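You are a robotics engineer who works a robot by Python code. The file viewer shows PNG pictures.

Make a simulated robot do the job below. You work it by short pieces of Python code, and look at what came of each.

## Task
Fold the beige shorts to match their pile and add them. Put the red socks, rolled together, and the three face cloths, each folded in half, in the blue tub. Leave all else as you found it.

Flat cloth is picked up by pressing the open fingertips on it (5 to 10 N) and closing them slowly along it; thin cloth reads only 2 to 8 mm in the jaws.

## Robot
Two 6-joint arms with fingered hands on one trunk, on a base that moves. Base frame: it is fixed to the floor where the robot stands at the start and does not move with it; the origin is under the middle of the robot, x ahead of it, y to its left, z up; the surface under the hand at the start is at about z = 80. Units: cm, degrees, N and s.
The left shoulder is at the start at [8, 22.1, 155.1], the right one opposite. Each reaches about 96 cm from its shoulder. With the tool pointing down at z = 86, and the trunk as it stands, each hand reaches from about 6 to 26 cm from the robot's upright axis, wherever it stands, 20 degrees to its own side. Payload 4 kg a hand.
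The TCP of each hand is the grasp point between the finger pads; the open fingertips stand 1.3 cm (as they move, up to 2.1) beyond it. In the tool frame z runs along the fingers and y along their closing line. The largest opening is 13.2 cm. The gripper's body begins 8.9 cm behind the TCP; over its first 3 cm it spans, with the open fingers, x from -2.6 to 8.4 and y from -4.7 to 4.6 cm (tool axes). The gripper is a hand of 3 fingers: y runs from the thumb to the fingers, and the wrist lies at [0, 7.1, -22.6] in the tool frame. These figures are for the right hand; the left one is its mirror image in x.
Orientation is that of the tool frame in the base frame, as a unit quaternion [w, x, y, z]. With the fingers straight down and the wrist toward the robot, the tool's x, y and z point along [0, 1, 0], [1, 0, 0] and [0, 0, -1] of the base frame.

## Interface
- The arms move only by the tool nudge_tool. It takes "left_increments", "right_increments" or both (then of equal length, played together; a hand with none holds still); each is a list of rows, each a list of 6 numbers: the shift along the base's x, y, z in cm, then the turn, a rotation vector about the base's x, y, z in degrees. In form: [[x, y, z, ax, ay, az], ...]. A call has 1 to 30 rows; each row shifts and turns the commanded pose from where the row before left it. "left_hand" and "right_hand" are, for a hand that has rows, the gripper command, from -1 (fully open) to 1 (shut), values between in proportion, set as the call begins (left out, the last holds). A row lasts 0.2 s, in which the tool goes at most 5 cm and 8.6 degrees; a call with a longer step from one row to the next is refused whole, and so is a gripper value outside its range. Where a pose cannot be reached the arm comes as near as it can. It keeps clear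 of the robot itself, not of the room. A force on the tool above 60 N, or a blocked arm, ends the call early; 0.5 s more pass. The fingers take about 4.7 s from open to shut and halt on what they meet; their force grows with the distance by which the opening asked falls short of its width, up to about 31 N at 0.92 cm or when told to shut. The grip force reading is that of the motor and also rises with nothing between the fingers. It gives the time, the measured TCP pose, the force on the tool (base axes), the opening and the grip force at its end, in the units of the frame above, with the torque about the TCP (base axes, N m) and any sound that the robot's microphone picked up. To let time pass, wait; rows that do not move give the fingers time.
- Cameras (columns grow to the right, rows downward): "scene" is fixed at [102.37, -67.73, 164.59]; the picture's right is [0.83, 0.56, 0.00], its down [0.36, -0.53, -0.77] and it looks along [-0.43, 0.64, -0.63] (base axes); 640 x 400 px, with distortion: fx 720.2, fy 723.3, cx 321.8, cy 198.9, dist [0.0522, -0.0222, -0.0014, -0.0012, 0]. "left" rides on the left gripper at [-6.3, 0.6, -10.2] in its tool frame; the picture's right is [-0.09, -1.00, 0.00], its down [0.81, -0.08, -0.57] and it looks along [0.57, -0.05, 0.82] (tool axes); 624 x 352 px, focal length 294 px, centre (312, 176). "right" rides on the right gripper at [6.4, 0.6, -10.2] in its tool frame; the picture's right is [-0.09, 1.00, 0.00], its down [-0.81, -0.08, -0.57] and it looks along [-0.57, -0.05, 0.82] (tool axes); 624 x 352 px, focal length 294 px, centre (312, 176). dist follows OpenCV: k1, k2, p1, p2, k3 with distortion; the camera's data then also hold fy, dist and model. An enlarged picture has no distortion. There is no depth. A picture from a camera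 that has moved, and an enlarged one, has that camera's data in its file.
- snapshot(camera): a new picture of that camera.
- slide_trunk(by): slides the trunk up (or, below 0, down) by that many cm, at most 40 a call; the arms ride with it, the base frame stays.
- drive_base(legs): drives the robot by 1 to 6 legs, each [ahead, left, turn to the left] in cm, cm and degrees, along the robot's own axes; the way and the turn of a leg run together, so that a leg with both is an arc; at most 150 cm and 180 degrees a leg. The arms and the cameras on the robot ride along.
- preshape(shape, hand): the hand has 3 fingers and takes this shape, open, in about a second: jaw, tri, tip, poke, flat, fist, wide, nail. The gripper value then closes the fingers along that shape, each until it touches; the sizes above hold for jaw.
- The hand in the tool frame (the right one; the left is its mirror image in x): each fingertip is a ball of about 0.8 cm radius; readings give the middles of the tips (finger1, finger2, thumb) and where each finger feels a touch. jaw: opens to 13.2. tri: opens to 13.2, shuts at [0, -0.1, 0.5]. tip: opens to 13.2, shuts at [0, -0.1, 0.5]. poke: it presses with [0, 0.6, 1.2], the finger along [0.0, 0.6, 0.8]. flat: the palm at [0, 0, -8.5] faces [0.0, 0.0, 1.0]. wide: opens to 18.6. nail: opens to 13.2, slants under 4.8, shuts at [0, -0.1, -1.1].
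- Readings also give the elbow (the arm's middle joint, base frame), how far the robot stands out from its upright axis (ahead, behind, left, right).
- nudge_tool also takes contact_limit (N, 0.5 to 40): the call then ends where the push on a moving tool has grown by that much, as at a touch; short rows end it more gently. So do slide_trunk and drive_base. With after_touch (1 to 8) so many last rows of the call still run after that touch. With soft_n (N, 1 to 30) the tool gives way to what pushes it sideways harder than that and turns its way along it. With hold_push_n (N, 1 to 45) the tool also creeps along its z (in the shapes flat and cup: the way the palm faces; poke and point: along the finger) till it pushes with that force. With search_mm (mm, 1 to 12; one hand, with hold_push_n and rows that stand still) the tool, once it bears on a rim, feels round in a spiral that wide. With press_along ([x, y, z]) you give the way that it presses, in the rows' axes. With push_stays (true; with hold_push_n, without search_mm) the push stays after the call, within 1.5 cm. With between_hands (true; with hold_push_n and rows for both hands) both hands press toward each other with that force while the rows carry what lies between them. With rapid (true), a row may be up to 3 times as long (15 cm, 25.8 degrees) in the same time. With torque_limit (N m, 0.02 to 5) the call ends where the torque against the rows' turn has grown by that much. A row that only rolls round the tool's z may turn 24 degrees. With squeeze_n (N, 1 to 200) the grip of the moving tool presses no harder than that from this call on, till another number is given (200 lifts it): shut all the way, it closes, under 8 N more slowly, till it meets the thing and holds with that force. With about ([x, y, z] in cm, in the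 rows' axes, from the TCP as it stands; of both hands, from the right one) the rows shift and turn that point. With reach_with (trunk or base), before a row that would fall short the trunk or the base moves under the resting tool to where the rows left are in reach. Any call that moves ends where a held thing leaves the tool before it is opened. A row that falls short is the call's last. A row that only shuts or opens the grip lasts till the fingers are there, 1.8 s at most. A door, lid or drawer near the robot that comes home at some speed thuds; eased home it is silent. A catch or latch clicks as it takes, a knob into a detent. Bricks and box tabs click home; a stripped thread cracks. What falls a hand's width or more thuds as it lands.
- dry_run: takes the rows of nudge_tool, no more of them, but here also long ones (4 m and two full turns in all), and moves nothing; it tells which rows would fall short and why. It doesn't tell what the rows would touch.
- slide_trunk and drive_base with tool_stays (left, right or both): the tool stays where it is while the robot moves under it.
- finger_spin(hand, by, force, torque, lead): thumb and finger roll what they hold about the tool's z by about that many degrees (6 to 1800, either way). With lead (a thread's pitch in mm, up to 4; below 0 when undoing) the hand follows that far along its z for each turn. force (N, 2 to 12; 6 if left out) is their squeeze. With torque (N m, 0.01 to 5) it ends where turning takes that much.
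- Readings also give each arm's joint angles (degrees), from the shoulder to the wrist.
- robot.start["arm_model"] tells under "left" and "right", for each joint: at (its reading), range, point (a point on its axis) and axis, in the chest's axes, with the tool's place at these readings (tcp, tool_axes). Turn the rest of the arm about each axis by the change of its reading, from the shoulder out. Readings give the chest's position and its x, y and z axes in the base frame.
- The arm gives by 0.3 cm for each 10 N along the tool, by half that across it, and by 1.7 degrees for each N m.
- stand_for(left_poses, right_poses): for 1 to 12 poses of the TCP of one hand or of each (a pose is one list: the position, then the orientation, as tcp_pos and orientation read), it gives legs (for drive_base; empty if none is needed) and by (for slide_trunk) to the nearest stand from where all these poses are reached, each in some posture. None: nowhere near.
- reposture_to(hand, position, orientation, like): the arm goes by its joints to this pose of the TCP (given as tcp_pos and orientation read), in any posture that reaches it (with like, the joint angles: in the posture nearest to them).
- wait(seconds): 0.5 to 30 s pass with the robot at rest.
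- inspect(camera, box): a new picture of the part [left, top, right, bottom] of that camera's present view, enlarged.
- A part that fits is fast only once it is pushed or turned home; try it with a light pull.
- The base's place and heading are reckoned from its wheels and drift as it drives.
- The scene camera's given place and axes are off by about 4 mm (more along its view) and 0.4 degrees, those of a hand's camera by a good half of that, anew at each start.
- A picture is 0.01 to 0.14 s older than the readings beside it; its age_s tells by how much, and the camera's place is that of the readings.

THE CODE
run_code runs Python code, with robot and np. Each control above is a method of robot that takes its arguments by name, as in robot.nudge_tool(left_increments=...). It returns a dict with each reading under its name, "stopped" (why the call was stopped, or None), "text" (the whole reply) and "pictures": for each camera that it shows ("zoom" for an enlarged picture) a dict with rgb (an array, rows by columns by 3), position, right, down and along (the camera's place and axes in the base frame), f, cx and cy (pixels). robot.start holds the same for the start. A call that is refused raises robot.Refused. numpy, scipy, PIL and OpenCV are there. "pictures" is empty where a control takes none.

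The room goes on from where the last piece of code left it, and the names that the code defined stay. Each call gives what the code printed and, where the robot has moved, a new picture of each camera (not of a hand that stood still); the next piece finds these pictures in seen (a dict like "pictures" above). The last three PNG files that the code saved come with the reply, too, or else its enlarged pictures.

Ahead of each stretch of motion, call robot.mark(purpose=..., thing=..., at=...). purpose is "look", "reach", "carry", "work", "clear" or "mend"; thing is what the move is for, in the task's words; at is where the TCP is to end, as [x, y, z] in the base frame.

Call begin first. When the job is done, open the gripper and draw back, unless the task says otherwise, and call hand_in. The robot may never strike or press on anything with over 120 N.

Request:
begin()

```text
The code runs in /workdir/runs/start0.
time_s: 0.0
left_tcp_pos: [60.37, 31.43, 93.57]
left_orientation: [-0.001, 0.707, 0.707, -0.001]
left_contact_force: [0.0, 0.0, 0.0]
left_wrist_torque: [0.0, 0.0, 0.0]
left_gripper_width: 13.2
left_grip_force: 0.0
left_shape: jaw
left_fingertips: [[-1.15, 7.35, 0.52], [1.27, 7.36, 0.5], [0.05, -7.47, 0.43]]
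left_joint angles: [9.0, 42.8, 0.0, 30.0, -6.2, -112.2, -9.2]
left_elbow: [35.9, 26.5, 130.1]
right_tcp_pos: [55.0, -13.66, 89.91]
right_orientation: [-0.001, 0.707, 0.707, -0.001]
right_contact_force: [0.0, 0.0, 0.0]
right_wrist_torque: [0.0, 0.0, 0.0]
right_gripper_width: 13.2
right_grip_force: 0.1
right_shape: jaw
right_fingertips: [[1.2, 7.42, 0.55], [-1.12, 7.4, 0.55], [0.08, -7.5, 0.43]]
right_joint angles: [-8.9, 30.0, 0.0, 46.1, 6.3, -115.6, 9.5]
right_elbow: [29.8, -18.7, 124.5]
trunk travel left (down, up): [-80.3, 3.7]
robot x, y, heading: [0.37, -0.01, 0.2]
stands out: [73.0, 29.0, 36.0, 30.0]
chest position: [0.53, 0.08, 155.08]
chest axes: [[1.0, 0.0, -0.0034], [0.0, 1.0, -0.0005], [0.0034, 0.0005, 1.0]]
at 0 s; pictures: scene, right, left
```

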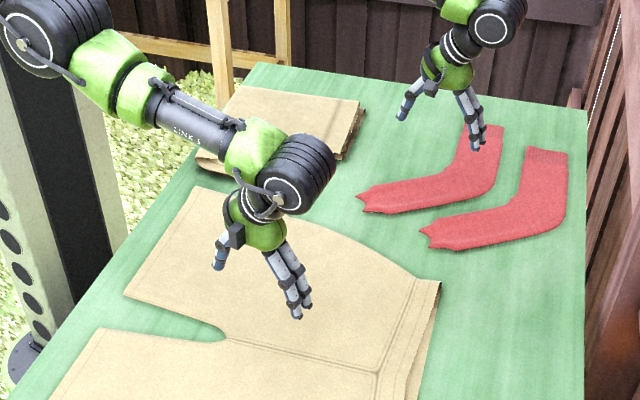

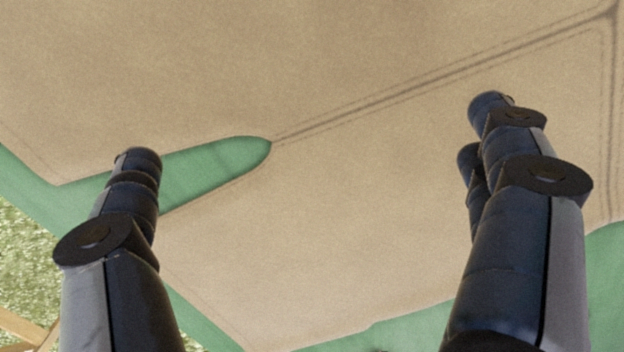

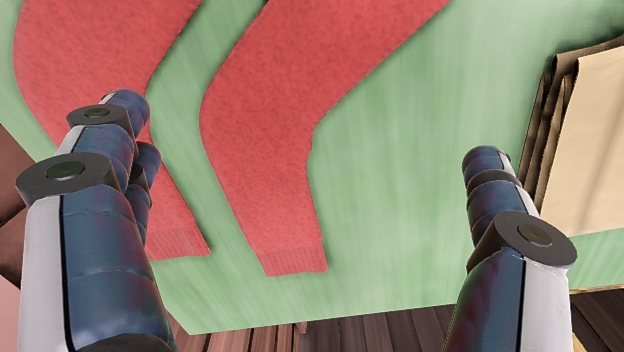

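```python
import numpy as np, cv2
from PIL import Image
print(robot.start.keys())
for k,v in robot.start['pictures'].items():
    print(k,{a:(b if a!='rgb' else b.shape) for a,b in v.items()})
print(robot.start['arm_model'])
print(robot.start['text'])
r=robot.inspect(camera='scene',box=[170,50,410,210])
print(r['text'])
```

```text
dict_keys(['stopped', 'text', 'time_s', 'left_tcp_pos', 'left_orientation', 'left_contact_force', 'left_wrist_torque', 'left_gripper_width', 'left_grip_force', 'left_shape', 'left_fingertips', 'left_joint angles', 'left_elbow', 'right_tcp_pos', 'right_orientation', 'right_contact_force', 'right_wrist_torque', 'right_gripper_width', 'right_grip_force', 'right_shape', 'right_fingertips', 'right_joint angles', 'right_elbow', 'trunk travel left (down, up)', 'robot x, y, heading', 'stands out', 'chest position', 'chest axes', 'pictures', 'arm_model'])
scene {'position': array([102.37, -67.73, 164.59]), 'right': array([0.8284, 0.5602, 0.    ]), 'down': array([ 0.3555, -0.5258, -0.7727]), 'along': array([-0.4329,  0.6401, -0.6347]), 'f': 720.2, 'cx': 321.8, 'cy': 198.9, 'fy': 723.3, 'dist': array([ 0.0522, -0.0222, -0.0014, -0.0012,  0.    ]), 'model': 'radial', 'age_s': 0.038, 'rgb': (400, 640, 3)}
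right {'position': array([ 55.67,  -7.32, 100.13]), 'right': array([ 0.9956, -0.0937, -0.0017]), 'down': array([-0.0756, -0.8146,  0.5752]), 'along': array([-0.0553, -0.5725, -0.818 ]), 'f': 294.4, 'cx': 312.0, 'cy': 176.0, 'age_s': 0.04, 'rgb': (352, 624, 3)}
left {'position': array([ 60.99,  25.13, 103.78]), 'right': array([-0.9958, -0.0919,  0.0016]), 'down': array([-0.0743,  0.815 ,  0.5748]), 'along': array([-0.0542,  0.5722, -0.8183]), 'f': 294.4, 'cx': 312.0, 'cy': 176.0, 'age_s': 0.036, 'rgb': (352, 624, 3)}
{'left': {'at': [8.95, 42.78, 0.0, 29.97, -6.18, -112.15, -9.22], 'range': [[-107.0, 107.0], [-66.0, 124.0], [0.0, 0.0], [2.0, 147.0], [-164.0, 164.0], [-115.0, 115.0], [-172.0, 172.0]], 'point': [[7.43, 22.0, 10.41], [7.47, 22.01, 0.05], [15.04, 23.2, -8.18], [35.46, 26.42, -24.8], [44.7, 27.87, -31.64], [66.66, 31.33, -38.46], [62.19, 31.33, -43.85]], 'axis': [[-0.0034, -0.0005, 1.0], [0.1556, -0.9878, 0.0001], [0.0, 0.0, 0.0], [0.1556, -0.9878, 0.0001], [-0.9444, -0.1487, 0.2933], [0.1235, -0.987, -0.1028], [0.6383, -0.0003, 0.7697]], 'slides': [False, False, False, False, False, False, False], 'tcp': [59.72, 31.34, -61.06], 'tool_axes': [[-0.0002, 1.0, 0.0006], [1.0, 0.0002, 0.0058], [0.0058, 0.0006, -1.0]]}, 'right': {'at': [-8.86, 30.05, 0.0, 46.14, 6.3, -115.59, 9.5], 'range': [[-107.0, 107.0], [-66.0, 124.0], [0.0, 0.0], [2.0, 147.0], [-164.0, 164.0], [-115.0, 115.0], [-172.0, 172.0]], 'point': [[7.43, -22.16, 10.39], [7.47, -22.16, 0.03], [13.07, -21.29, -9.69], [29.37, -18.75, -30.45], [39.0, -17.25, -36.72], [61.33, -13.77, -42.19], [56.86, -13.76, -47.58]], 'axis': [[0.0034, 0.0005, -1.0], [0.1539, -0.9881, 0.0], [0.0, 0.0, 0.0], [0.1539, -0.9881, 0.0], [0.9603, 0.1496, -0.2354], [0.1275, -0.9861, -0.1067], [-0.6386, 0.0007, -0.7695]], 'slides': [False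, False, False, False, False, False, False], 'tcp': [54.38, -13.74, -64.79], 'tool_axes': [[-0.0004, 1.0, 0.0013], [1.0, 0.0004, 0.0055], [0.0055, 0.0013, -1.0]]}}
time_s: 0.0
left_tcp_pos: [60.37, 31.43, 93.57]
left_orientation: [-0.001, 0.707, 0.707, -0.001]
left_contact_force: [0.0, 0.0, 0.0]
left_wrist_torque: [0.0, 0.0, 0.0]
left_gripper_width: 13.2
left_grip_force: 0.0
left_shape: jaw
left_fingertips: [[-1.15, 7.35, 0.52], [1.27, 7.36, 0.5], [0.05, -7.47, 0.43]]
left_joint angles: [9.0, 42.8, 0.0, 30.0, -6.2, -112.2, -9.2]
left_elbow: [35.9, 26.5, 130.1]
right_tcp_pos: [55.0, -13.66, 89.91]
right_orientation: [-0.001, 0.707, 0.707, -0.001]
right_contact_force: [0.0, 0.0, 0.0]
right_wrist_torque: [0.0, 0.0, 0.0]
right_gripper_width: 13.2
right_grip_force: 0.1
right_shape: jaw
right_fingertips: [[1.2, 7.42, 0.55], [-1.12, 7.4, 0.55], [0.08, -7.5, 0.43]]
right_joint angles: [-8.9, 30.0, 0.0, 46.1, 6.3, -115.6, 9.5]
right_elbow: [29.8, -18.7, 124.5]
trunk travel left (down, up): [-80.3, 3.7]
robot x, y, heading: [0.37, -0.01, 0.2]
stands out: [73.0, 29.0, 36.0, 30.0]
chest position: [0.53, 0.08, 155.08]
chest axes: [[1.0, 0.0, -0.0034], [0.0, 1.0, -0.0005], [0.0034, 0.0005, 1.0]]
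2.50 times; it has an f, cx and cy of its own
at 0 s; pictures: 002_zoom.png
```

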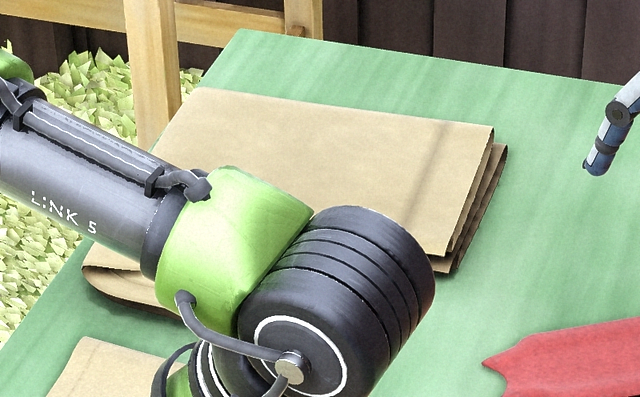

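```python
def ray(p,u,v):
    fy=p.get('fy',p['f'])
    if p.get('dist') is not None and 'dist' in p:
        K=np.array([[p['f'],0,p['cx']],[0,fy,p['cy']],[0,0,1.]])
        xy=cv2.undistortPoints(np.array([[[u,v]]],float),K,np.array(p['dist'],float))[0,0]
    else:
        xy=((u-p['cx'])/p['f'],(v-p['cy'])/fy)
    d=np.array(p['right'])*xy[0]+np.array(p['down'])*xy[1]+np.array(p['along'])
    return np.array(p['position'],float),d
def px(p,u,v,z=80.):
    o,d=ray(p,u,v); t=(z-o[2])/d[2]; return o+t*d
def proj(p,P):
    P=np.asarray(P,float); D=P-np.array(p['position'])
    X=D@np.array(p['right']);Y=D@np.array(p['down']);Z=D@np.array(p['along'])
    Zs=np.where(Z>1e-3,Z,np.nan)
    x=X/Zs;y=Y/Zs
    if p.get('dist') is not None:
        k1,k2,p1,p2,k3=p['dist'];r2=x*x+y*y
        c=1+k1*r2+k2*r2*r2+k3*r2**3
        c=np.where(r2>1.0,np.nan,c)
        x,y=x*c+2*p1*x*y+p2*(r2+2*x*x),y*c+p1*(r2+2*y*y)+2*p2*x*y
    return np.stack([p['f']*x+p['cx'],p.get('fy',p['f'])*y+p['cy']],-1)
def tri(p1,uv1,p2,uv2):
    o1,d1=ray(p1,*uv1);o2,d2=ray(p2,*uv2)
    t=np.linalg.lstsq(np.stack([d1,-d2],1),o2-o1,rcond=None)[0]
    a=o1+t[0]*d1;b=o2+t[1]*d2
    return (a+b)/2,np.linalg.norm(a-b)
def top(p,xr=(15,105),yr=(-70,70),z=80.,s=7,grid=10,name=None):
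    # picture: up = +x, left = +y
    xs=xr[1]-np.arange(int((xr[1]-xr[0])*s))/s; ys=yr[1]-np.arange(int((yr[1]-yr[0])*s))/s
    X,Y=np.meshgrid(xs,ys,indexing='ij')
    uv=proj(p,np.stack([X,Y,np.full_like(X,z)],-1))
    uv=np.nan_to_num(uv,nan=-10).astype(np.float32)
    im=cv2.remap(np.ascontiguousarray(p['rgb']),uv[...,0],uv[...,1],cv2.INTER_CUBIC)
    if grid:
        ov=im.copy()
        for x in range(int(np.ceil(xr[0]/grid))*grid,int(xr[1])+1,grid):
            r=int((xr[1]-x)*s); cv2.line(ov,(0,r),(im.shape[1],r),(0,0,255),1); cv2.putText(im,str(x),(2,r-2),0,0.4,(255,255,0),1);cv2.putText(ov,str(x),(2,r-2),0,0.4,(255,255,0),1)
        for y in range(int(np.ceil(yr[0]/grid))*grid,int(yr[1])+1,grid):
            c=int((yr[1]-y)*s); cv2.line(ov,(c,0),(c,im.shape[0]),(0,0,255),1); cv2.putText(im,str(y),(c+2,12),0,0.4,(255,255,0),1);cv2.putText(ov,str(y),(c+2,12),0,0.4,(255,255,0),1)
        im=cv2.addWeighted(im,0.7,ov,0.3,0)
    if name: Image.fromarray(im).save(name)
    return im
S0=robot.start['pictures']
top(S0['scene'],name='t_scene.png');top(S0['right'],name='t_right.png');top(S0['left'],name='t_left.png')
```

```text
at 0 s; pictures: t_scene.png, t_right.png, t_left.png
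```

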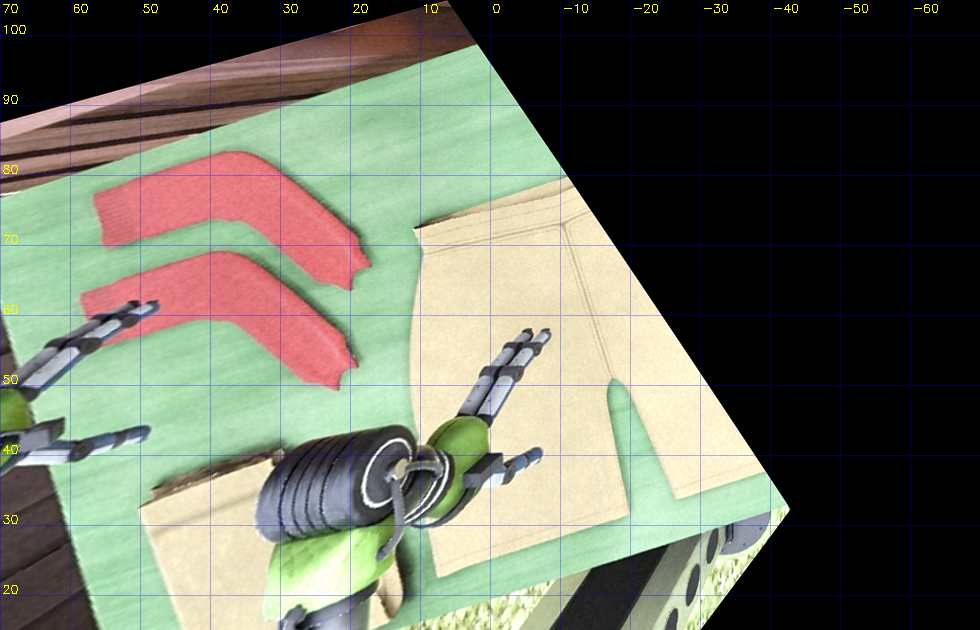

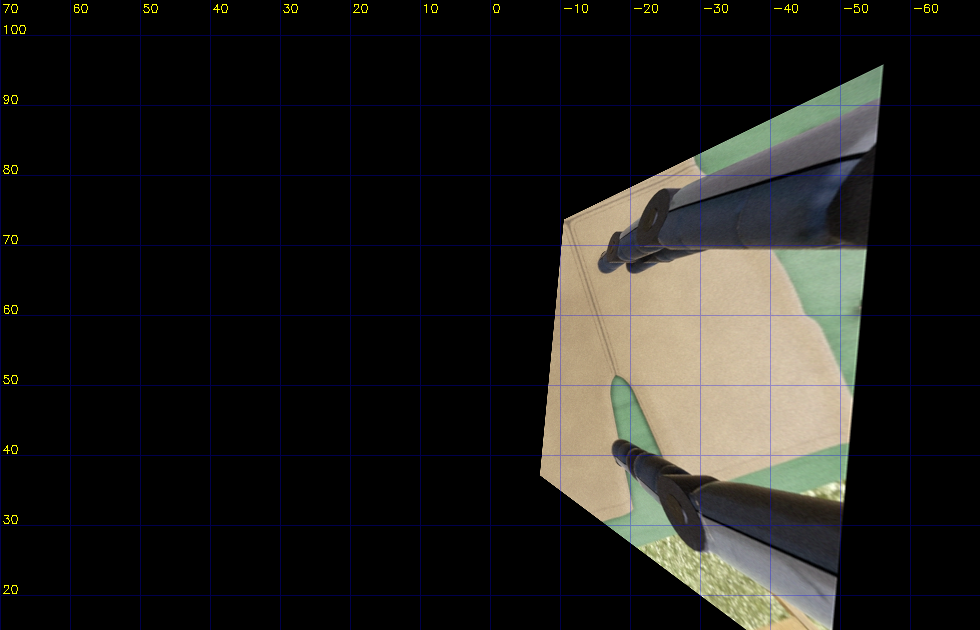

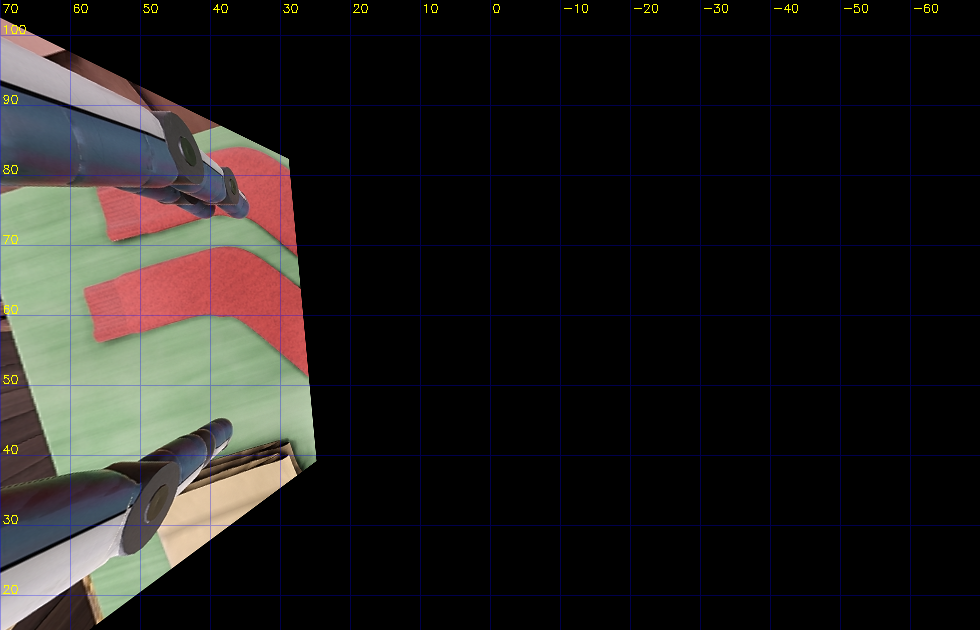

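```python
r=robot.inspect(camera='left',box=[464,20,624,260]); Z1=r['pictures']['zoom']
r=robot.inspect(camera='scene',box=[290,85,400,175]); Z2=r['pictures']['zoom']
r=robot.inspect(camera='scene',box=[175,130,275,200]); Z3=r['pictures']['zoom']
```

```text
at 0 s; pictures: 003_zoom.png, 004_zoom.png, 005_zoom.png
```

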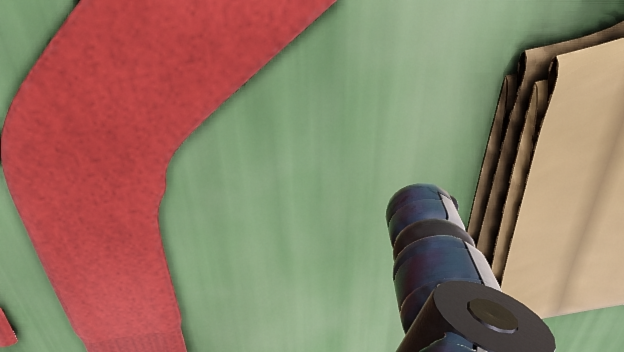

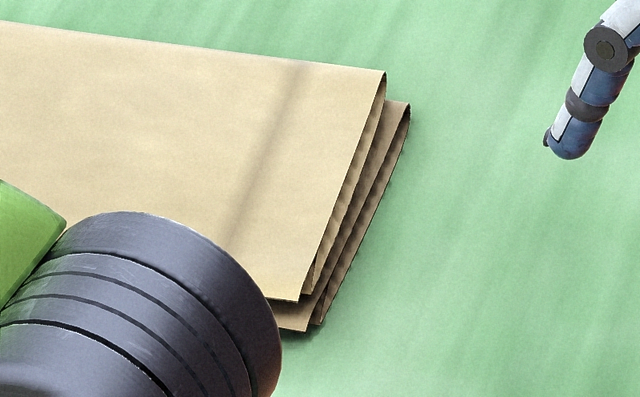

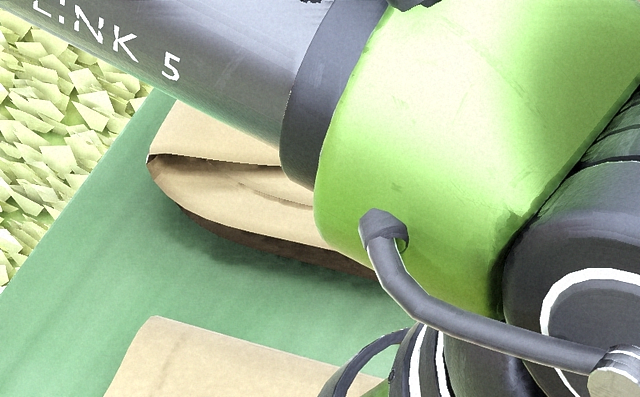

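```python
print(tri(Z2,(298,301),Z1,(557,55)))
print(tri(Z2,(306,331),Z1,(526,50)))
print(tri(Z2,(322,324),Z1,(508,75)))
print(tri(Z2,(313,294),Z1,(538,82)))
# sock cuff corners, crotch
print(tri(S0['scene'],(503,126),S0['left'],(266,276)))
print(tri(S0['scene'],(226,339),S0['right'],(272,141)))
print(tri(S0['scene'],(377,373),S0['right'],(613,12)))
print(tri(S0['scene'],(587,111),S0['left'],(190,334)))
for uv in [(258,62),(587,111),(584,399),(5,399),(100,270)]:
    print(uv,px(S0['scene'],*uv))
from scipy.spatial.transform import Rotation as Rot
AM=robot.start['arm_model']
def fk(h,q):
    m=AM[h]; R=np.eye(3); t=np.zeros(3); pts=[]
    for i in range(7):
        a=np.array(m['axis'][i]); p=np.array(m['point'][i])
        pts.append(R@p+t)
        if np.linalg.norm(a)<.5: continue
        Ri=Rot.from_rotvec(a/np.linalg.norm(a)*np.radians(q[i]-m['at'][i])).as_matrix()
        t=t+R@(p-Ri@p); R=R@Ri
    return R@np.array(m['tcp'])+t, R@np.array(m['tool_axes']).T, pts
print(fk('right',AM['right']['at']))
```

```text
(array([41.76658048, 28.46953901, 82.3850242 ]), np.float64(0.5150531793014772))
(array([42.13342057, 28.60896084, 80.843563  ]), np.float64(0.4946532520140337))
(array([42.0949827 , 29.94930594, 80.43742312]), np.float64(0.4139153410073438))
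(array([41.63851894, 29.83424088, 81.96202168]), np.float64(0.3909870017369747))
(array([63.69690927, 55.72229323, 81.87735207]), np.float64(0.2980002333257566))
(array([ 51.48554864, -17.7719382 ,  80.22866482]), np.float64(0.2230872505437676))
(array([ 73.15407558, -10.86736639,  80.48844741]), np.float64(0.4188844165830791))
(array([75.59444619, 73.26053144, 80.43123151]), np.float64(0.18802651631691938))
(258, 62) [ 3.21903344 51.62026701 80.        ]
(587, 111) [75.41349754 74.1640821  80.        ]
(584, 399) [98.78465497  1.99315768 80.        ]
(5, 399) [ 32.85963242 -42.43301616  80.        ]
(100, 270) [ 24.76410003 -18.05619122  80.        ]
(array([ 54.38, -13.74, -64.79]), array([[-4.0e-04,  1.0e+00,  5.5e-03],
       [ 1.0e+00,  4.0e-04,  1.3e-03],
       [ 1.3e-03,  5.5e-03, -1.0e+00]]), [array([  7.43, -22.16,  10.39]), array([  7.47, -22.16,   0.03]), array([ 13.07, -21.29,  -9.69]), array([ 29.37, -18.75, -30.45]), array([ 39.  , -17.25, -36.72]), array([ 61.33, -13.77, -42.19]), array([ 56.86, -13.76, -47.58])])
at 0 s; pictures: none, as the robot has not moved
```

```python
r=robot.inspect(camera='scene',box=[0,0,320,200])
r=robot.inspect(camera='scene',box=[0,150,260,400])
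r=robot.inspect(camera='right',box=[0,150,360,352])
```

```text
at 0 s; pictures: 006_zoom.png, 007_zoom.png, 008_zoom.png
```

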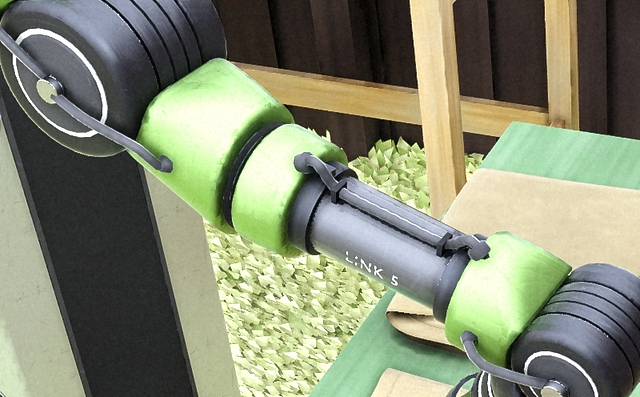

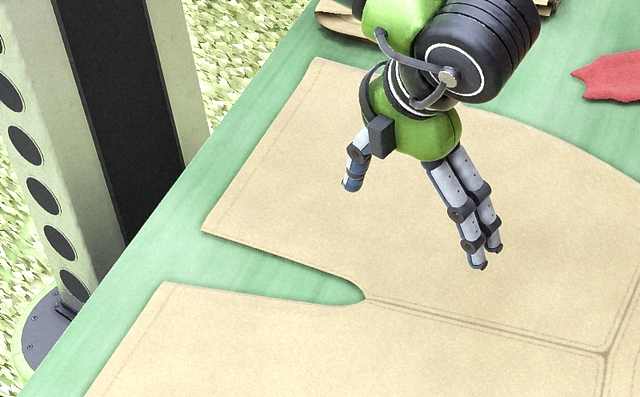

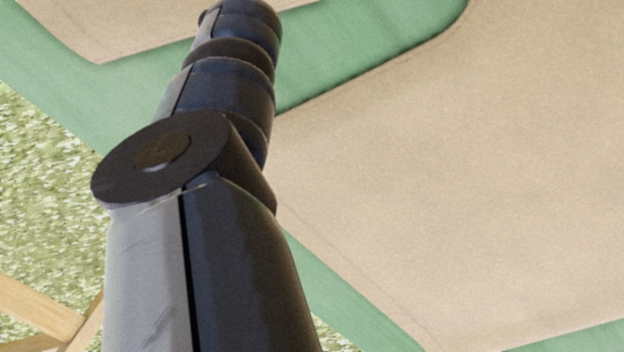

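```python
from scipy.optimize import least_squares
TH=np.radians(18.0)
U=np.array([np.cos(TH),np.sin(TH),0]);W=np.array([-np.sin(TH),np.cos(TH),0]);ZZ=np.array([0,0,1.])
def T2B(u,w,z): return u*U+w*W+z*ZZ
def B2T(p): p=np.asarray(p,float); return np.array([p@U,p@W,p[2]])
R0=np.array([[0,1,0],[1,0,0],[0,0,-1.]]).T
def Rz(a): return Rot.from_euler('z',a,degrees=True).as_matrix()
def Rv(v): return Rot.from_rotvec(np.radians(np.asarray(v,float))).as_matrix()
def q2R(q): return Rot.from_quat([q[1],q[2],q[3],q[0]]).as_matrix()
def R2q(R): q=Rot.from_matrix(R).as_quat(); return [float(q[3]),float(q[0]),float(q[1]),float(q[2])]
IDX=[0,1,3,4,5,6]
def ik(h,p,R,q0=None,chest=(0.53,0.08,155.08),head=0.):
    m=AM[h]; q0=np.array(m['at'] if q0 is None else q0,float)
    C=Rz(head); pc=C.T@(np.asarray(p,float)-np.array(chest)); Rc=C.T@R
    lo=np.array(m['range'])[IDX,0];hi=np.array(m['range'])[IDX,1]
    def res(x):
        q=np.zeros(7);q[IDX]=x; a,b,_=fk(h,q)
        return np.r_[a-pc,20*Rot.from_matrix(b@Rc.T).as_rotvec()]
    s=least_squares(res,np.clip(q0[IDX],lo+.1,hi-.1),bounds=(lo,hi),xtol=1e-5,ftol=1e-5,max_nfev=60)
    q=np.zeros(7);q[IDX]=s.x
    return q,float(np.linalg.norm(s.fun))
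import time
t=time.time()
for dz in (0,-15,-30):
  for yaw in (0,45,90,135,180,-45,-90):
    out=[]
    for x in (25,35,45,55,65,75):
        q0=[-9,30,0,46,0,-80,np.clip(-yaw,-170,170)]
        best=min([ik('right',(x,-20,80.5),Rz(yaw)@R0,q0=[-9,30,0,46,0,-80,s],chest=(0,0,155+dz)) for s in (np.clip(yaw,-170,170),np.clip(-yaw,-170,170))],key=lambda a:a[1])
        out.append('%s'%('(%d %d %d %d)'%tuple(best[0][3:]) if best[1]<.2 else 'x%.1f'%best[1]))
    print(dz,yaw,out)
print(time.time()-t)
```

```text
0 0 ['(86 3 -110 5)', '(72 2 -111 3)', '(48 1 -105 2)', 'x2.3', 'x7.6', 'x13.4']
0 45 ['(87 -17 -106 -26)', '(74 -21 -105 -32)', '(53 -22 -101 -33)', 'x1.5', 'x6.8', 'x12.6']
0 90 ['(91 -34 -90 -55)', '(80 -37 -87 -64)', '(64 -38 -83 -66)', '(31 -41 -73 -61)', 'x4.5', 'x10.4']
0 135 ['(95 -44 -62 -84)', '(87 -42 -57 -97)', '(74 -41 -55 -103)', '(53 -42 -50 -102)', 'x1.8', 'x7.9']
0 180 ['(97 -18 -24 -154)', '(90 -7 -29 -168)', '(78 -5 -31 -171)', 'x0.3', 'x0.3', 'x6.8']
0 -45 ['(88 23 -102 36)', '(75 25 -103 38)', '(54 25 -99 38)', 'x1.3', 'x6.6', 'x12.4']
0 -90 ['(92 38 -82 64)', '(82 39 -82 70)', '(65 -139 79 -108)', '(35 -137 71 -113)', 'x4.2', 'x10.2']
-15 0 ['x5.5', 'x7.0', 'x7.3', 'x3.9', 'x1.6', 'x7.4']
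-15 45 ['x3.8', 'x4.5', 'x4.2', 'x2.0', 'x0.6', 'x6.5']
-15 90 ['(121 -37 -109 -69)', '(110 -39 -107 -80)', '(96 -40 -104 -83)', '(76 -39 -99 -83)', '(45 -39 -89 -77)', 'x3.8']
-15 135 ['(125 -39 -79 -100)', '(117 -35 -76 -114)', '(104 -33 -75 -120)', '(88 -33 -72 -122)', '(64 -33 -66 -119)', 'x0.7']
-15 180 ['(127 -10 -45 -163)', '(120 -5 -53 -171)', 'x0.6', 'x1.0', 'x1.0', 'x0.7']
-15 -45 ['x2.5', 'x3.4', 'x3.3', 'x1.3', 'x0.4', 'x6.3']
-15 -90 ['(122 39 -101 78)', '(112 40 -101 86)', '(97 -139 100 -91)', '(78 39 -96 87)', '(48 39 -87 81)', 'x3.5']
-30 0 ['x10.9', 'x13.1', 'x14.2', 'x13.9', 'x2.5', 'x3.7']
-30 45 ['x9.0', 'x10.5', 'x10.9', 'x9.9', 'x3.3', 'x2.6']
-30 90 ['x3.6', 'x3.4', 'x2.6', 'x0.8', '(72 -42 -109 -94)', '(25 -39 -91 -81)']
-30 135 ['x1.3', '(139 -35 -99 -130)', '(125 -33 -97 -134)', '(107 -31 -93 -135)', '(86 -30 -86 -132)', '(56 -31 -75 -127)']
-30 180 ['x3.3', 'x0.6', 'x1.4', 'x1.7', 'x1.8', 'x1.6']
-30 -45 ['x7.6', 'x9.3', 'x9.8', 'x9.0', 'x3.7', 'x2.4']
-30 -90 ['x1.5', 'x1.8', 'x1.3', '(98 44 -114 104)', '(74 41 -106 98)', '(30 39 -91 85)']
5.674345254898071
at 0 s; pictures: none, as the robot has not moved
```

```python
ST=dict(robot.start)
def upd(r):
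    global ST
    for k,v in r.items():
        if k not in('pictures','text'): ST[k]=v
    return r
def pose(h): return np.array(ST[h+'_tcp_pos'],float), q2R(ST[h+'_orientation'])
CMD={h:pose(h) for h in('left','right')}
def rows_from(p0,R0_,path):
    rows=[];p=p0;R=R0_
    for (q,Q) in path:
        rows.append([float(x) for x in np.r_[q-p,np.degrees(Rot.from_matrix(Q@R.T).as_rotvec())]]);p=q;R=Q
    return rows
def lin(p0,Ra,p1,Rb,n=None,step=4.0,ang=7.5,ease=True):
    rv=Rot.from_matrix(Rb@Ra.T).as_rotvec()
    if n is None: n=max(1,int(np.ceil(max(np.linalg.norm(p1-p0)/step,np.degrees(np.linalg.norm(rv))/ang))))
    ts=np.arange(1,n+1)/n
    return [(p0+(p1-p0)*t,Rot.from_rotvec(rv*t).as_matrix()@Ra) for t in ts]
p,R=pose('right')
for tgt,Rt in [((55,-38,112),Rz(15)@Rv([0,-25,0])@R0),((55,-38,112),Rz(15)@Rv([0,-35,0])@R0)]:
    rows=rows_from(p,R,lin(p,R,np.array(tgt,float),Rt))
    print(robot.dry_run(right_increments=rows)['text'])
    q,e=ik('right',tgt,Rt);print(q,e)
    pts=np.array(fk('right',q)[2])+np.array(ST['chest position'])
    print(pts.round(0),proj(S0['scene'],pts).round(0))
```

```text
right hand would fall short: row 1, 2, 3, 4, 5, 6, 7, 8, 9 (row 1: joint 5 at its end (1 is at the shoulder); short by 3.5 cm and 3.0 degrees; no clear posture reaches the last pose from here; it does with the base 0.0 cm ahead and 30.0 to the left; it does with the tool turned by [8.0, -29.0, 0.0] degrees about the base axes; with reach_with the robot looks for a place from which the rows are in reach)
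right fingertips at the last pose, as now bent (base frame): [[61.2, -35.1, 114.8], [61.8, -37.4, 114.8], [48.5, -39.7, 108.5]]
[  21.99223747    9.74896299    0.          107.90611996   -9.23226786
 -115.          -42.62500398] 5.760815625768737
[[  8. -22. 165.]
 [  8. -22. 155.]
 [ 10. -23. 144.]
 [ 17. -26. 119.]
 [ 28. -30. 121.]
 [ 47. -38. 131.]
 [ 47. -39. 125.]] [[  nan   nan]
 [-193. -295.]
 [-144. -171.]
 [ -48.   65.]
 [ -29.   93.]
 [  -8.   88.]
 [   3.  157.]]
right hand would fall short: row 1, 2, 3, 4, 5, 6, 7, 8, 9 (row 1: joint 5 at its end (1 is at the shoulder); short by 3.5 cm and 4.0 degrees; no clear posture reaches the last pose from here; it does with the base -14.1 cm ahead and 14.1 to the left; it does with the tool turned by [4.0, -14.0, 0.0] degrees about the base axes; with reach_with the robot looks for a place from which the rows are in reach)
right fingertips at the last pose, as now bent (base frame): [[60.7, -35.2, 115.9], [61.3, -37.5, 115.9], [49.2, -39.5, 107.4]]
[  24.62705397    8.66460231    0.          110.36392885   -2.49705718
 -115.          -41.18496876] 3.201154228441482
[[  8. -22. 165.]
 [  8. -22. 155.]
 [ 10. -23. 144.]
 [ 17. -26. 119.]
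 [ 27. -31. 121.]
 [ 45. -39. 132.]
 [ 46. -40. 125.]] [[  nan   nan]
 [-193. -295.]
 [-145. -171.]
 [ -53.   65.]
 [ -40.   92.]
 [ -36.   83.]
 [ -14.  152.]]
at 0 s; pictures: scene
```

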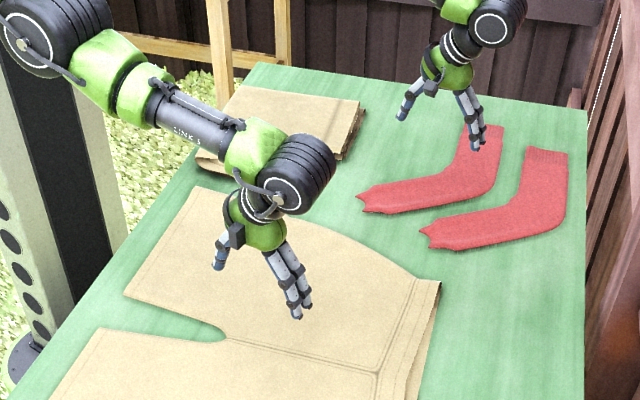

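```python
def chest(): return np.array(ST['chest position'],float)
def head(): 
    a=np.array(ST['chest axes'])[0]; return float(np.degrees(np.arctan2(a[1],a[0])))
def jq(h): return np.array(ST[h+'_joint angles'],float)
def ikn(h,p,R,q0=None): return ik(h,p,R,q0=jq(h) if q0 is None else q0,chest=chest(),head=head())
def fkb(h,q,ch=None,hd=None):
    ch=chest() if ch is None else np.array(ch,float); C=Rz(head() if hd is None else hd)
    a,b,pts=fk(h,q); return C@a+ch, C@b, np.array(pts)@C.T+ch
def camof(h,p,R):
    s=1 if h=='right' else -1
    return dict(position=p+R@np.array([6.35*s,.6,-10.2]),right=R@np.array([-.092,s*.996,0]),down=R@np.array([-.815*s,-.076,-.575]),along=R@np.array([-.572*s,-.054,.818]),f=294.4,cx=312,cy=176)
for tgt in [(58,-38,108),(62,-36,110)]:
  for yaw in (15,35,55):
    for pit in (30,45):
        Rt=Rv([0,-pit,0])@Rz(yaw)@R0
        Rt=Rz(-15)@Rt
        q,e=ikn('right',tgt,Rt)
        c=camof('right',np.array(tgt,float),Rt)
        print(tgt,yaw,pit,q.round(0),round(e,1),proj(c,[T2B(72,-53,80),T2B(24,-62,80),T2B(20,-100,80),T2B(94,-100,80),T2B(20,-150,80),T2B(94,-150,80)]).round(0).tolist())
```

```text
(58, -38, 108) 15 30 [  16.   13.    0.  100.  -11. -115.  -19.] 2.4 [[392.0, -128.0], [81.0, 171.0], [227.0, 289.0], [489.0, 96.0], [307.0, 334.0], [472.0, 204.0]]
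(58, -38, 108) 15 45 [  16.    7.    0.  107.  -10. -108.  -16.] 0.0 [[308.0, -147.0], [-8.0, 206.0], [190.0, 301.0], [411.0, 72.0], [275.0, 324.0], [406.0, 173.0]]
(58, -38, 108) 35 30 [  13.   14.    0.  100.  -24. -115.  -38.] 0.7 [[426.0, -81.0], [7.0, 86.0], [139.0, 261.0], [438.0, 145.0], [208.0, 324.0], [395.0, 235.0]]
(58, -38, 108) 35 45 [  13.    6.    0.  107.  -23. -102.  -31.] 0.0 [[360.0, -136.0], [-134.0, 90.0], [91.0, 265.0], [381.0, 102.0], [177.0, 308.0], [347.0, 191.0]]
(58, -38, 108) 55 30 [  11.   12.    0.  101.  -34. -108.  -55.] 0.0 [[440.0, -26.0], [-63.0, -47.0], [41.0, 207.0], [384.0, 174.0], [100.0, 293.0], [321.0, 246.0]]
(58, -38, 108) 55 45 [ 10.   4.   0. 108. -33. -94. -45.] 0.0 [[402.0, -102.0], [-292.0, -125.0], [-24.0, 196.0], [346.0, 119.0], [68.0, 268.0], [288.0, 193.0]]
(62, -36, 110) 15 30 [  13.   18.    0.   95.  -11. -115.  -15.] 3.0 [[352.0, -100.0], [54.0, 186.0], [209.0, 295.0], [467.0, 105.0], [294.0, 337.0], [458.0, 209.0]]
(62, -36, 110) 15 45 [  12.   13.    0.  102.  -11. -110.  -12.] 0.0 [[270.0, -120.0], [-45.0, 230.0], [170.0, 312.0], [394.0, 83.0], [263.0, 330.0], [395.0, 179.0]]
(62, -36, 110) 35 30 [  10.   19.    0.   95.  -24. -115.  -35.] 1.3 [[385.0, -73.0], [-38.0, 92.0], [115.0, 263.0], [419.0, 147.0], [193.0, 325.0], [382.0, 236.0]]
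(62, -36, 110) 35 45 [   9.   12.    0.  103.  -24. -105.  -28.] 0.0 [[317.0, -130.0], [-206.0, 104.0], [62.0, 272.0], [363.0, 106.0], [161.0, 312.0], [336.0, 194.0]]
(62, -36, 110) 55 30 [   8.   19.    0.   96.  -35. -111.  -53.] 0.0 [[405.0, -36.0], [-136.0, -65.0], [9.0, 202.0], [368.0, 171.0], [82.0, 291.0], [309.0, 244.0]]
(62, -36, 110) 55 45 [  7.  10.   0. 103. -35. -98. -43.] 0.0 [[363.0, -116.0], [-448.0, -158.0], [-67.0, 195.0], [330.0, 117.0], [47.0, 269.0], [277.0, 192.0]]
at 0 s; pictures: none, as the robot has not moved
```

```python
def jpath(h,q0,q1,n=None,step=4.2,ang=7.8):
    if n is None:
        for n in range(1,60):
            P=[fkb(h,q0+(q1-q0)*t)[:2] for t in np.arange(n+1)/n]
            if all(np.linalg.norm(P[i+1][0]-P[i][0])<step and np.degrees(Rot.from_matrix(P[i+1][1]@P[i][1].T).magnitude())<ang for i in range(n)): break
    return [fkb(h,q0+(q1-q0)*t)[:2] for t in np.arange(1,n+1)/n]
def show(r,hs=('left','right')):
    print('t',r.get('time_s'),'stopped:',r.get('stopped'))
    for h in hs:
        if h+'_tcp_pos' in r:
            print(' ',h,'T',B2T(r[h+'_tcp_pos']).round(2),'B',r[h+'_tcp_pos'],'F',r.get(h+'_contact_force'),'w',r.get(h+'_gripper_width'),'g',r.get(h+'_grip_force'),'q',r.get(h+'_joint angles'))
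    print('  base',r.get('robot x, y, heading'),'chest',r.get('chest position'))
tgt=np.array([58,-38,108.]);Rt=Rz(-15)@Rv([0,-43,0])@Rz(15)@R0
q1,e=ikn('right',tgt,Rt)
q0=jq('right');q0[5]=-114.5
p,R=pose('right')
path=jpath('right',q0,q1)
rows=rows_from(p,R,path)
print(np.round(rows,1))
d=robot.dry_run(right_increments=rows);print(d['text'])
if 'fall short' not in d['text']:
    robot.mark(purpose='look',thing='blue tub, face cloths and the pile',at=tgt.tolist())
    r=upd(robot.nudge_tool(right_increments=rows));print(r['text'])
```

```text
[[ 2.1 -2.3  1.2  0.7 -6.4 -0.2]
 [ 1.5 -2.6  1.3  0.1 -4.9 -0.1]
 [ 1.1 -2.7  1.6 -0.4 -4.8 -0.1]
 [ 0.7 -2.8  1.8 -0.8 -4.7 -0.2]
 [ 0.3 -2.9  2.1 -1.3 -4.6 -0.2]
 [-0.1 -2.9  2.3 -1.7 -4.4 -0.3]
 [-0.5 -2.8  2.5 -2.1 -4.2 -0.3]
 [-0.9 -2.7  2.6 -2.5 -4.  -0.4]
 [-1.3 -2.6  2.8 -2.8 -3.7 -0.6]]
every row is in reach
right fingertips at the last pose, as now bent (base frame): [[63.8, -36.5, 112.4], [63.6, -38.8, 112.8], [52.5, -38.6, 102.9]]
time_s: 3.1
left_tcp_pos: [60.34, 31.42, 93.62]
left_orientation: [-0.001, 0.707, 0.707, -0.001]
left_contact_force: [0.9, -0.6, -0.7]
left_wrist_torque: [0.08, 0.16, -0.02]
left_gripper_width: 13.2
left_grip_force: 0.1
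left_shape: jaw
left_fingertips: [[-1.15, 7.35, 0.52], [1.27, 7.36, 0.5], [0.05, -7.47, 0.43]]
left_joint angles: [9.0, 43.1, 0.0, 29.3, -6.2, -111.9, -9.2]
left_elbow: [36.1, 26.5, 130.3]
right_tcp_pos: [57.81, -38.01, 108.16]
right_orientation: [0.318, 0.657, 0.658, 0.184]
right_contact_force: [-1.9, -1.2, -1.2]
right_wrist_torque: [0.18, -0.3, 0.23]
right_gripper_width: 13.2
right_grip_force: 0.1
right_shape: jaw
right_fingertips: [[1.2, 7.42, 0.55], [-1.12, 7.4, 0.55], [0.08, -7.5, 0.43]]
right_joint angles: [16.1, 7.8, 0.0, 107.2, -10.1, -110.2, -16.2]
right_elbow: [16.5, -24.5, 118.5]
right joints allow a turn about the tool's z of: [180.0, -150.0]
trunk travel left (down, up): [-80.3, 3.7]
robot x, y, heading: [0.37, -0.01, 0.2]
stands out: [73.0, 29.0, 36.0, 40.0]
chest position: [0.45, 0.0, 155.08]
chest axes: [[1.0, 0.0, -0.0029], [0.0, 1.0, 0.0], [0.0029, 0.0, 1.0]]
at 3 s; pictures: scene, right
```

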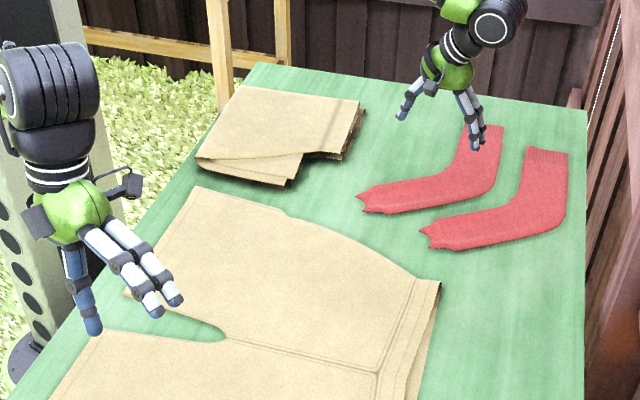

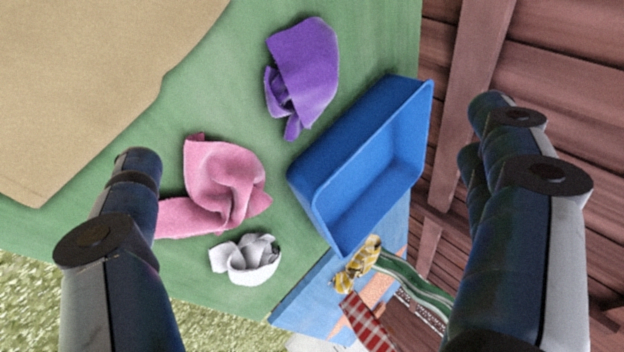

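```python
S1=dict(seen)
r=robot.inspect(camera='scene',box=[185,75,377,195]); Z4=r['pictures']['zoom']
r=robot.inspect(camera='scene',box=[185,125,305,200]); Z5=r['pictures']['zoom']
r=robot.inspect(camera='scene',box=[270,120,370,195]); Z6=r['pictures']['zoom']
```

```text
at 3 s; pictures: 015_zoom.png, 016_zoom.png, 017_zoom.png
```

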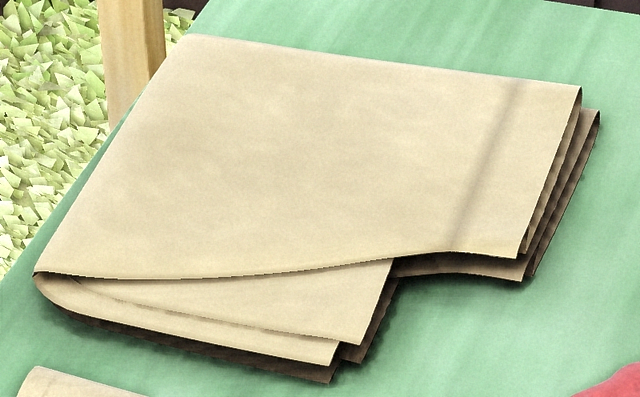

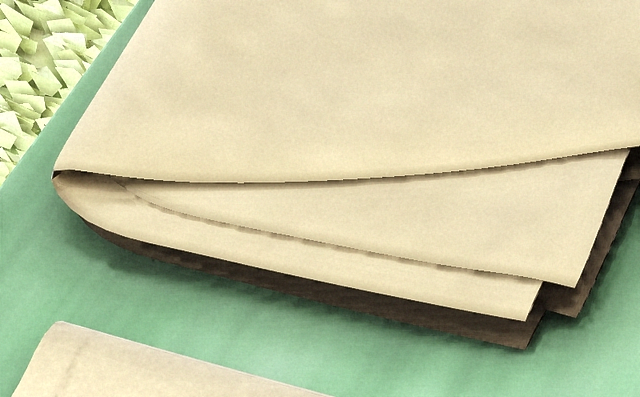

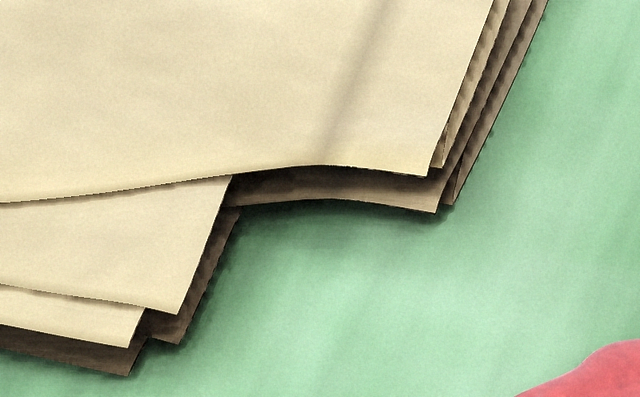

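```python
def topT(p,ur=(10,100),wr=(-130,55),z=80.,s=6,grid=10,name=None):
    us=ur[1]-np.arange(int((ur[1]-ur[0])*s))/s; ws=wr[1]-np.arange(int((wr[1]-wr[0])*s))/s
    A,B=np.meshgrid(us,ws,indexing='ij')
    P=A[...,None]*U+B[...,None]*W+z*ZZ
    uv=np.nan_to_num(proj(p,P),nan=-10).astype(np.float32)
    im=cv2.remap(np.ascontiguousarray(p['rgb']),uv[...,0],uv[...,1],cv2.INTER_CUBIC)
    if grid:
        ov=im.copy()
        for x in range(int(np.ceil(ur[0]/grid))*grid,int(ur[1])+1,grid):
            r=int(round((ur[1]-x)*s)); cv2.line(ov,(0,r),(im.shape[1],r),(0,0,255),1)
            for I in(im,ov): cv2.putText(I,str(x),(2,r-2),0,0.4,(255,255,0),1)
        for y in range(int(np.ceil(wr[0]/grid))*grid,int(wr[1])+1,grid):
            c=int(round((wr[1]-y)*s)); cv2.line(ov,(c,0),(c,im.shape[0]),(0,0,255),1)
            for I in(im,ov): cv2.putText(I,str(y),(c+2,12),0,0.4,(255,255,0),1)
        im=cv2.addWeighted(im,0.75,ov,0.25,0)
    if name: Image.fromarray(im).save(name)
    return im
def pT(p,u,v,z=80.): return B2T(px(p,u,v,z)).round(1)
topT(Z4,ur=(15,55),wr=(0,48),z=82,s=18,grid=5,name='a.png')
topT(S1['right'],ur=(10,100),wr=(-160,-30),s=8,name='b.png')
r=robot.inspect(camera='right',box=[130,0,480,352]); Z7=r['pictures']['zoom']
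Image.fromarray(Z7['rgb']).resize((1248,704),Image.BICUBIC).save('c.png')
```

```text
at 3 s; pictures: a.png, b.png, c.png
```

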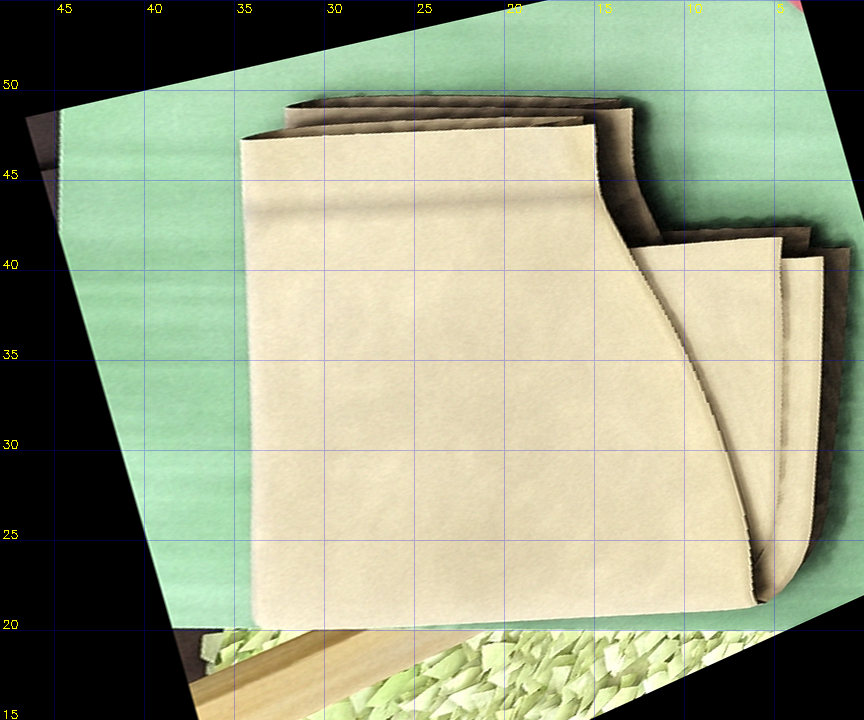

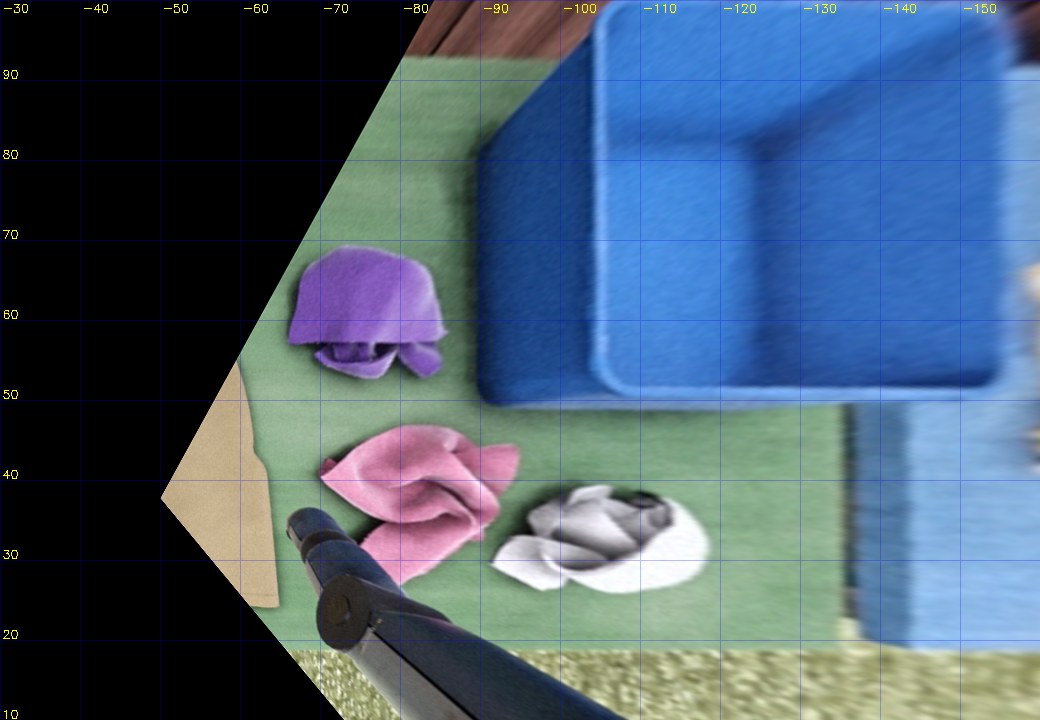

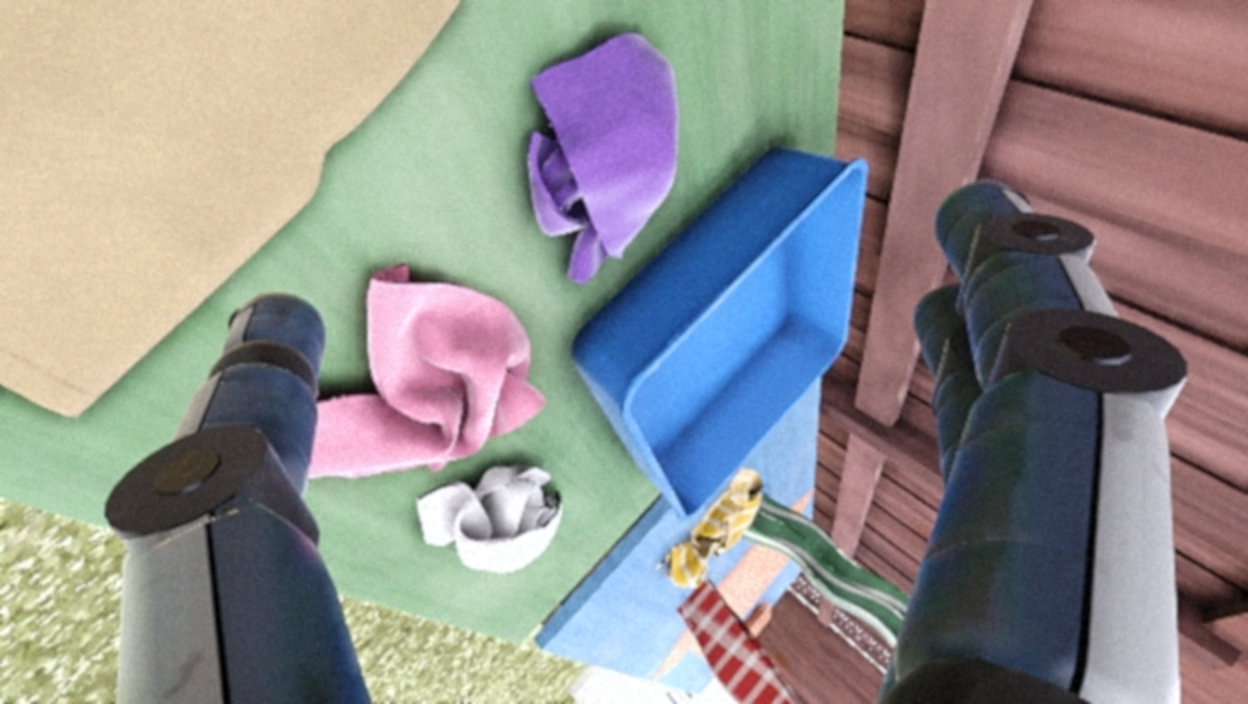

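```python
a=topT(S1['scene'],ur=(15,80),wr=(-70,10),s=12,grid=5,z=80.3,name='a.png')
b=topT(S0['right'],ur=(15,80),wr=(-70,10),s=12,grid=5,z=80.3,name='b.png')
c=topT(S1['right'],ur=(15,80),wr=(-70,10),s=12,grid=5,z=80.3,name='c.png')
```

```text
at 3 s; pictures: a.png, b.png, c.png
```

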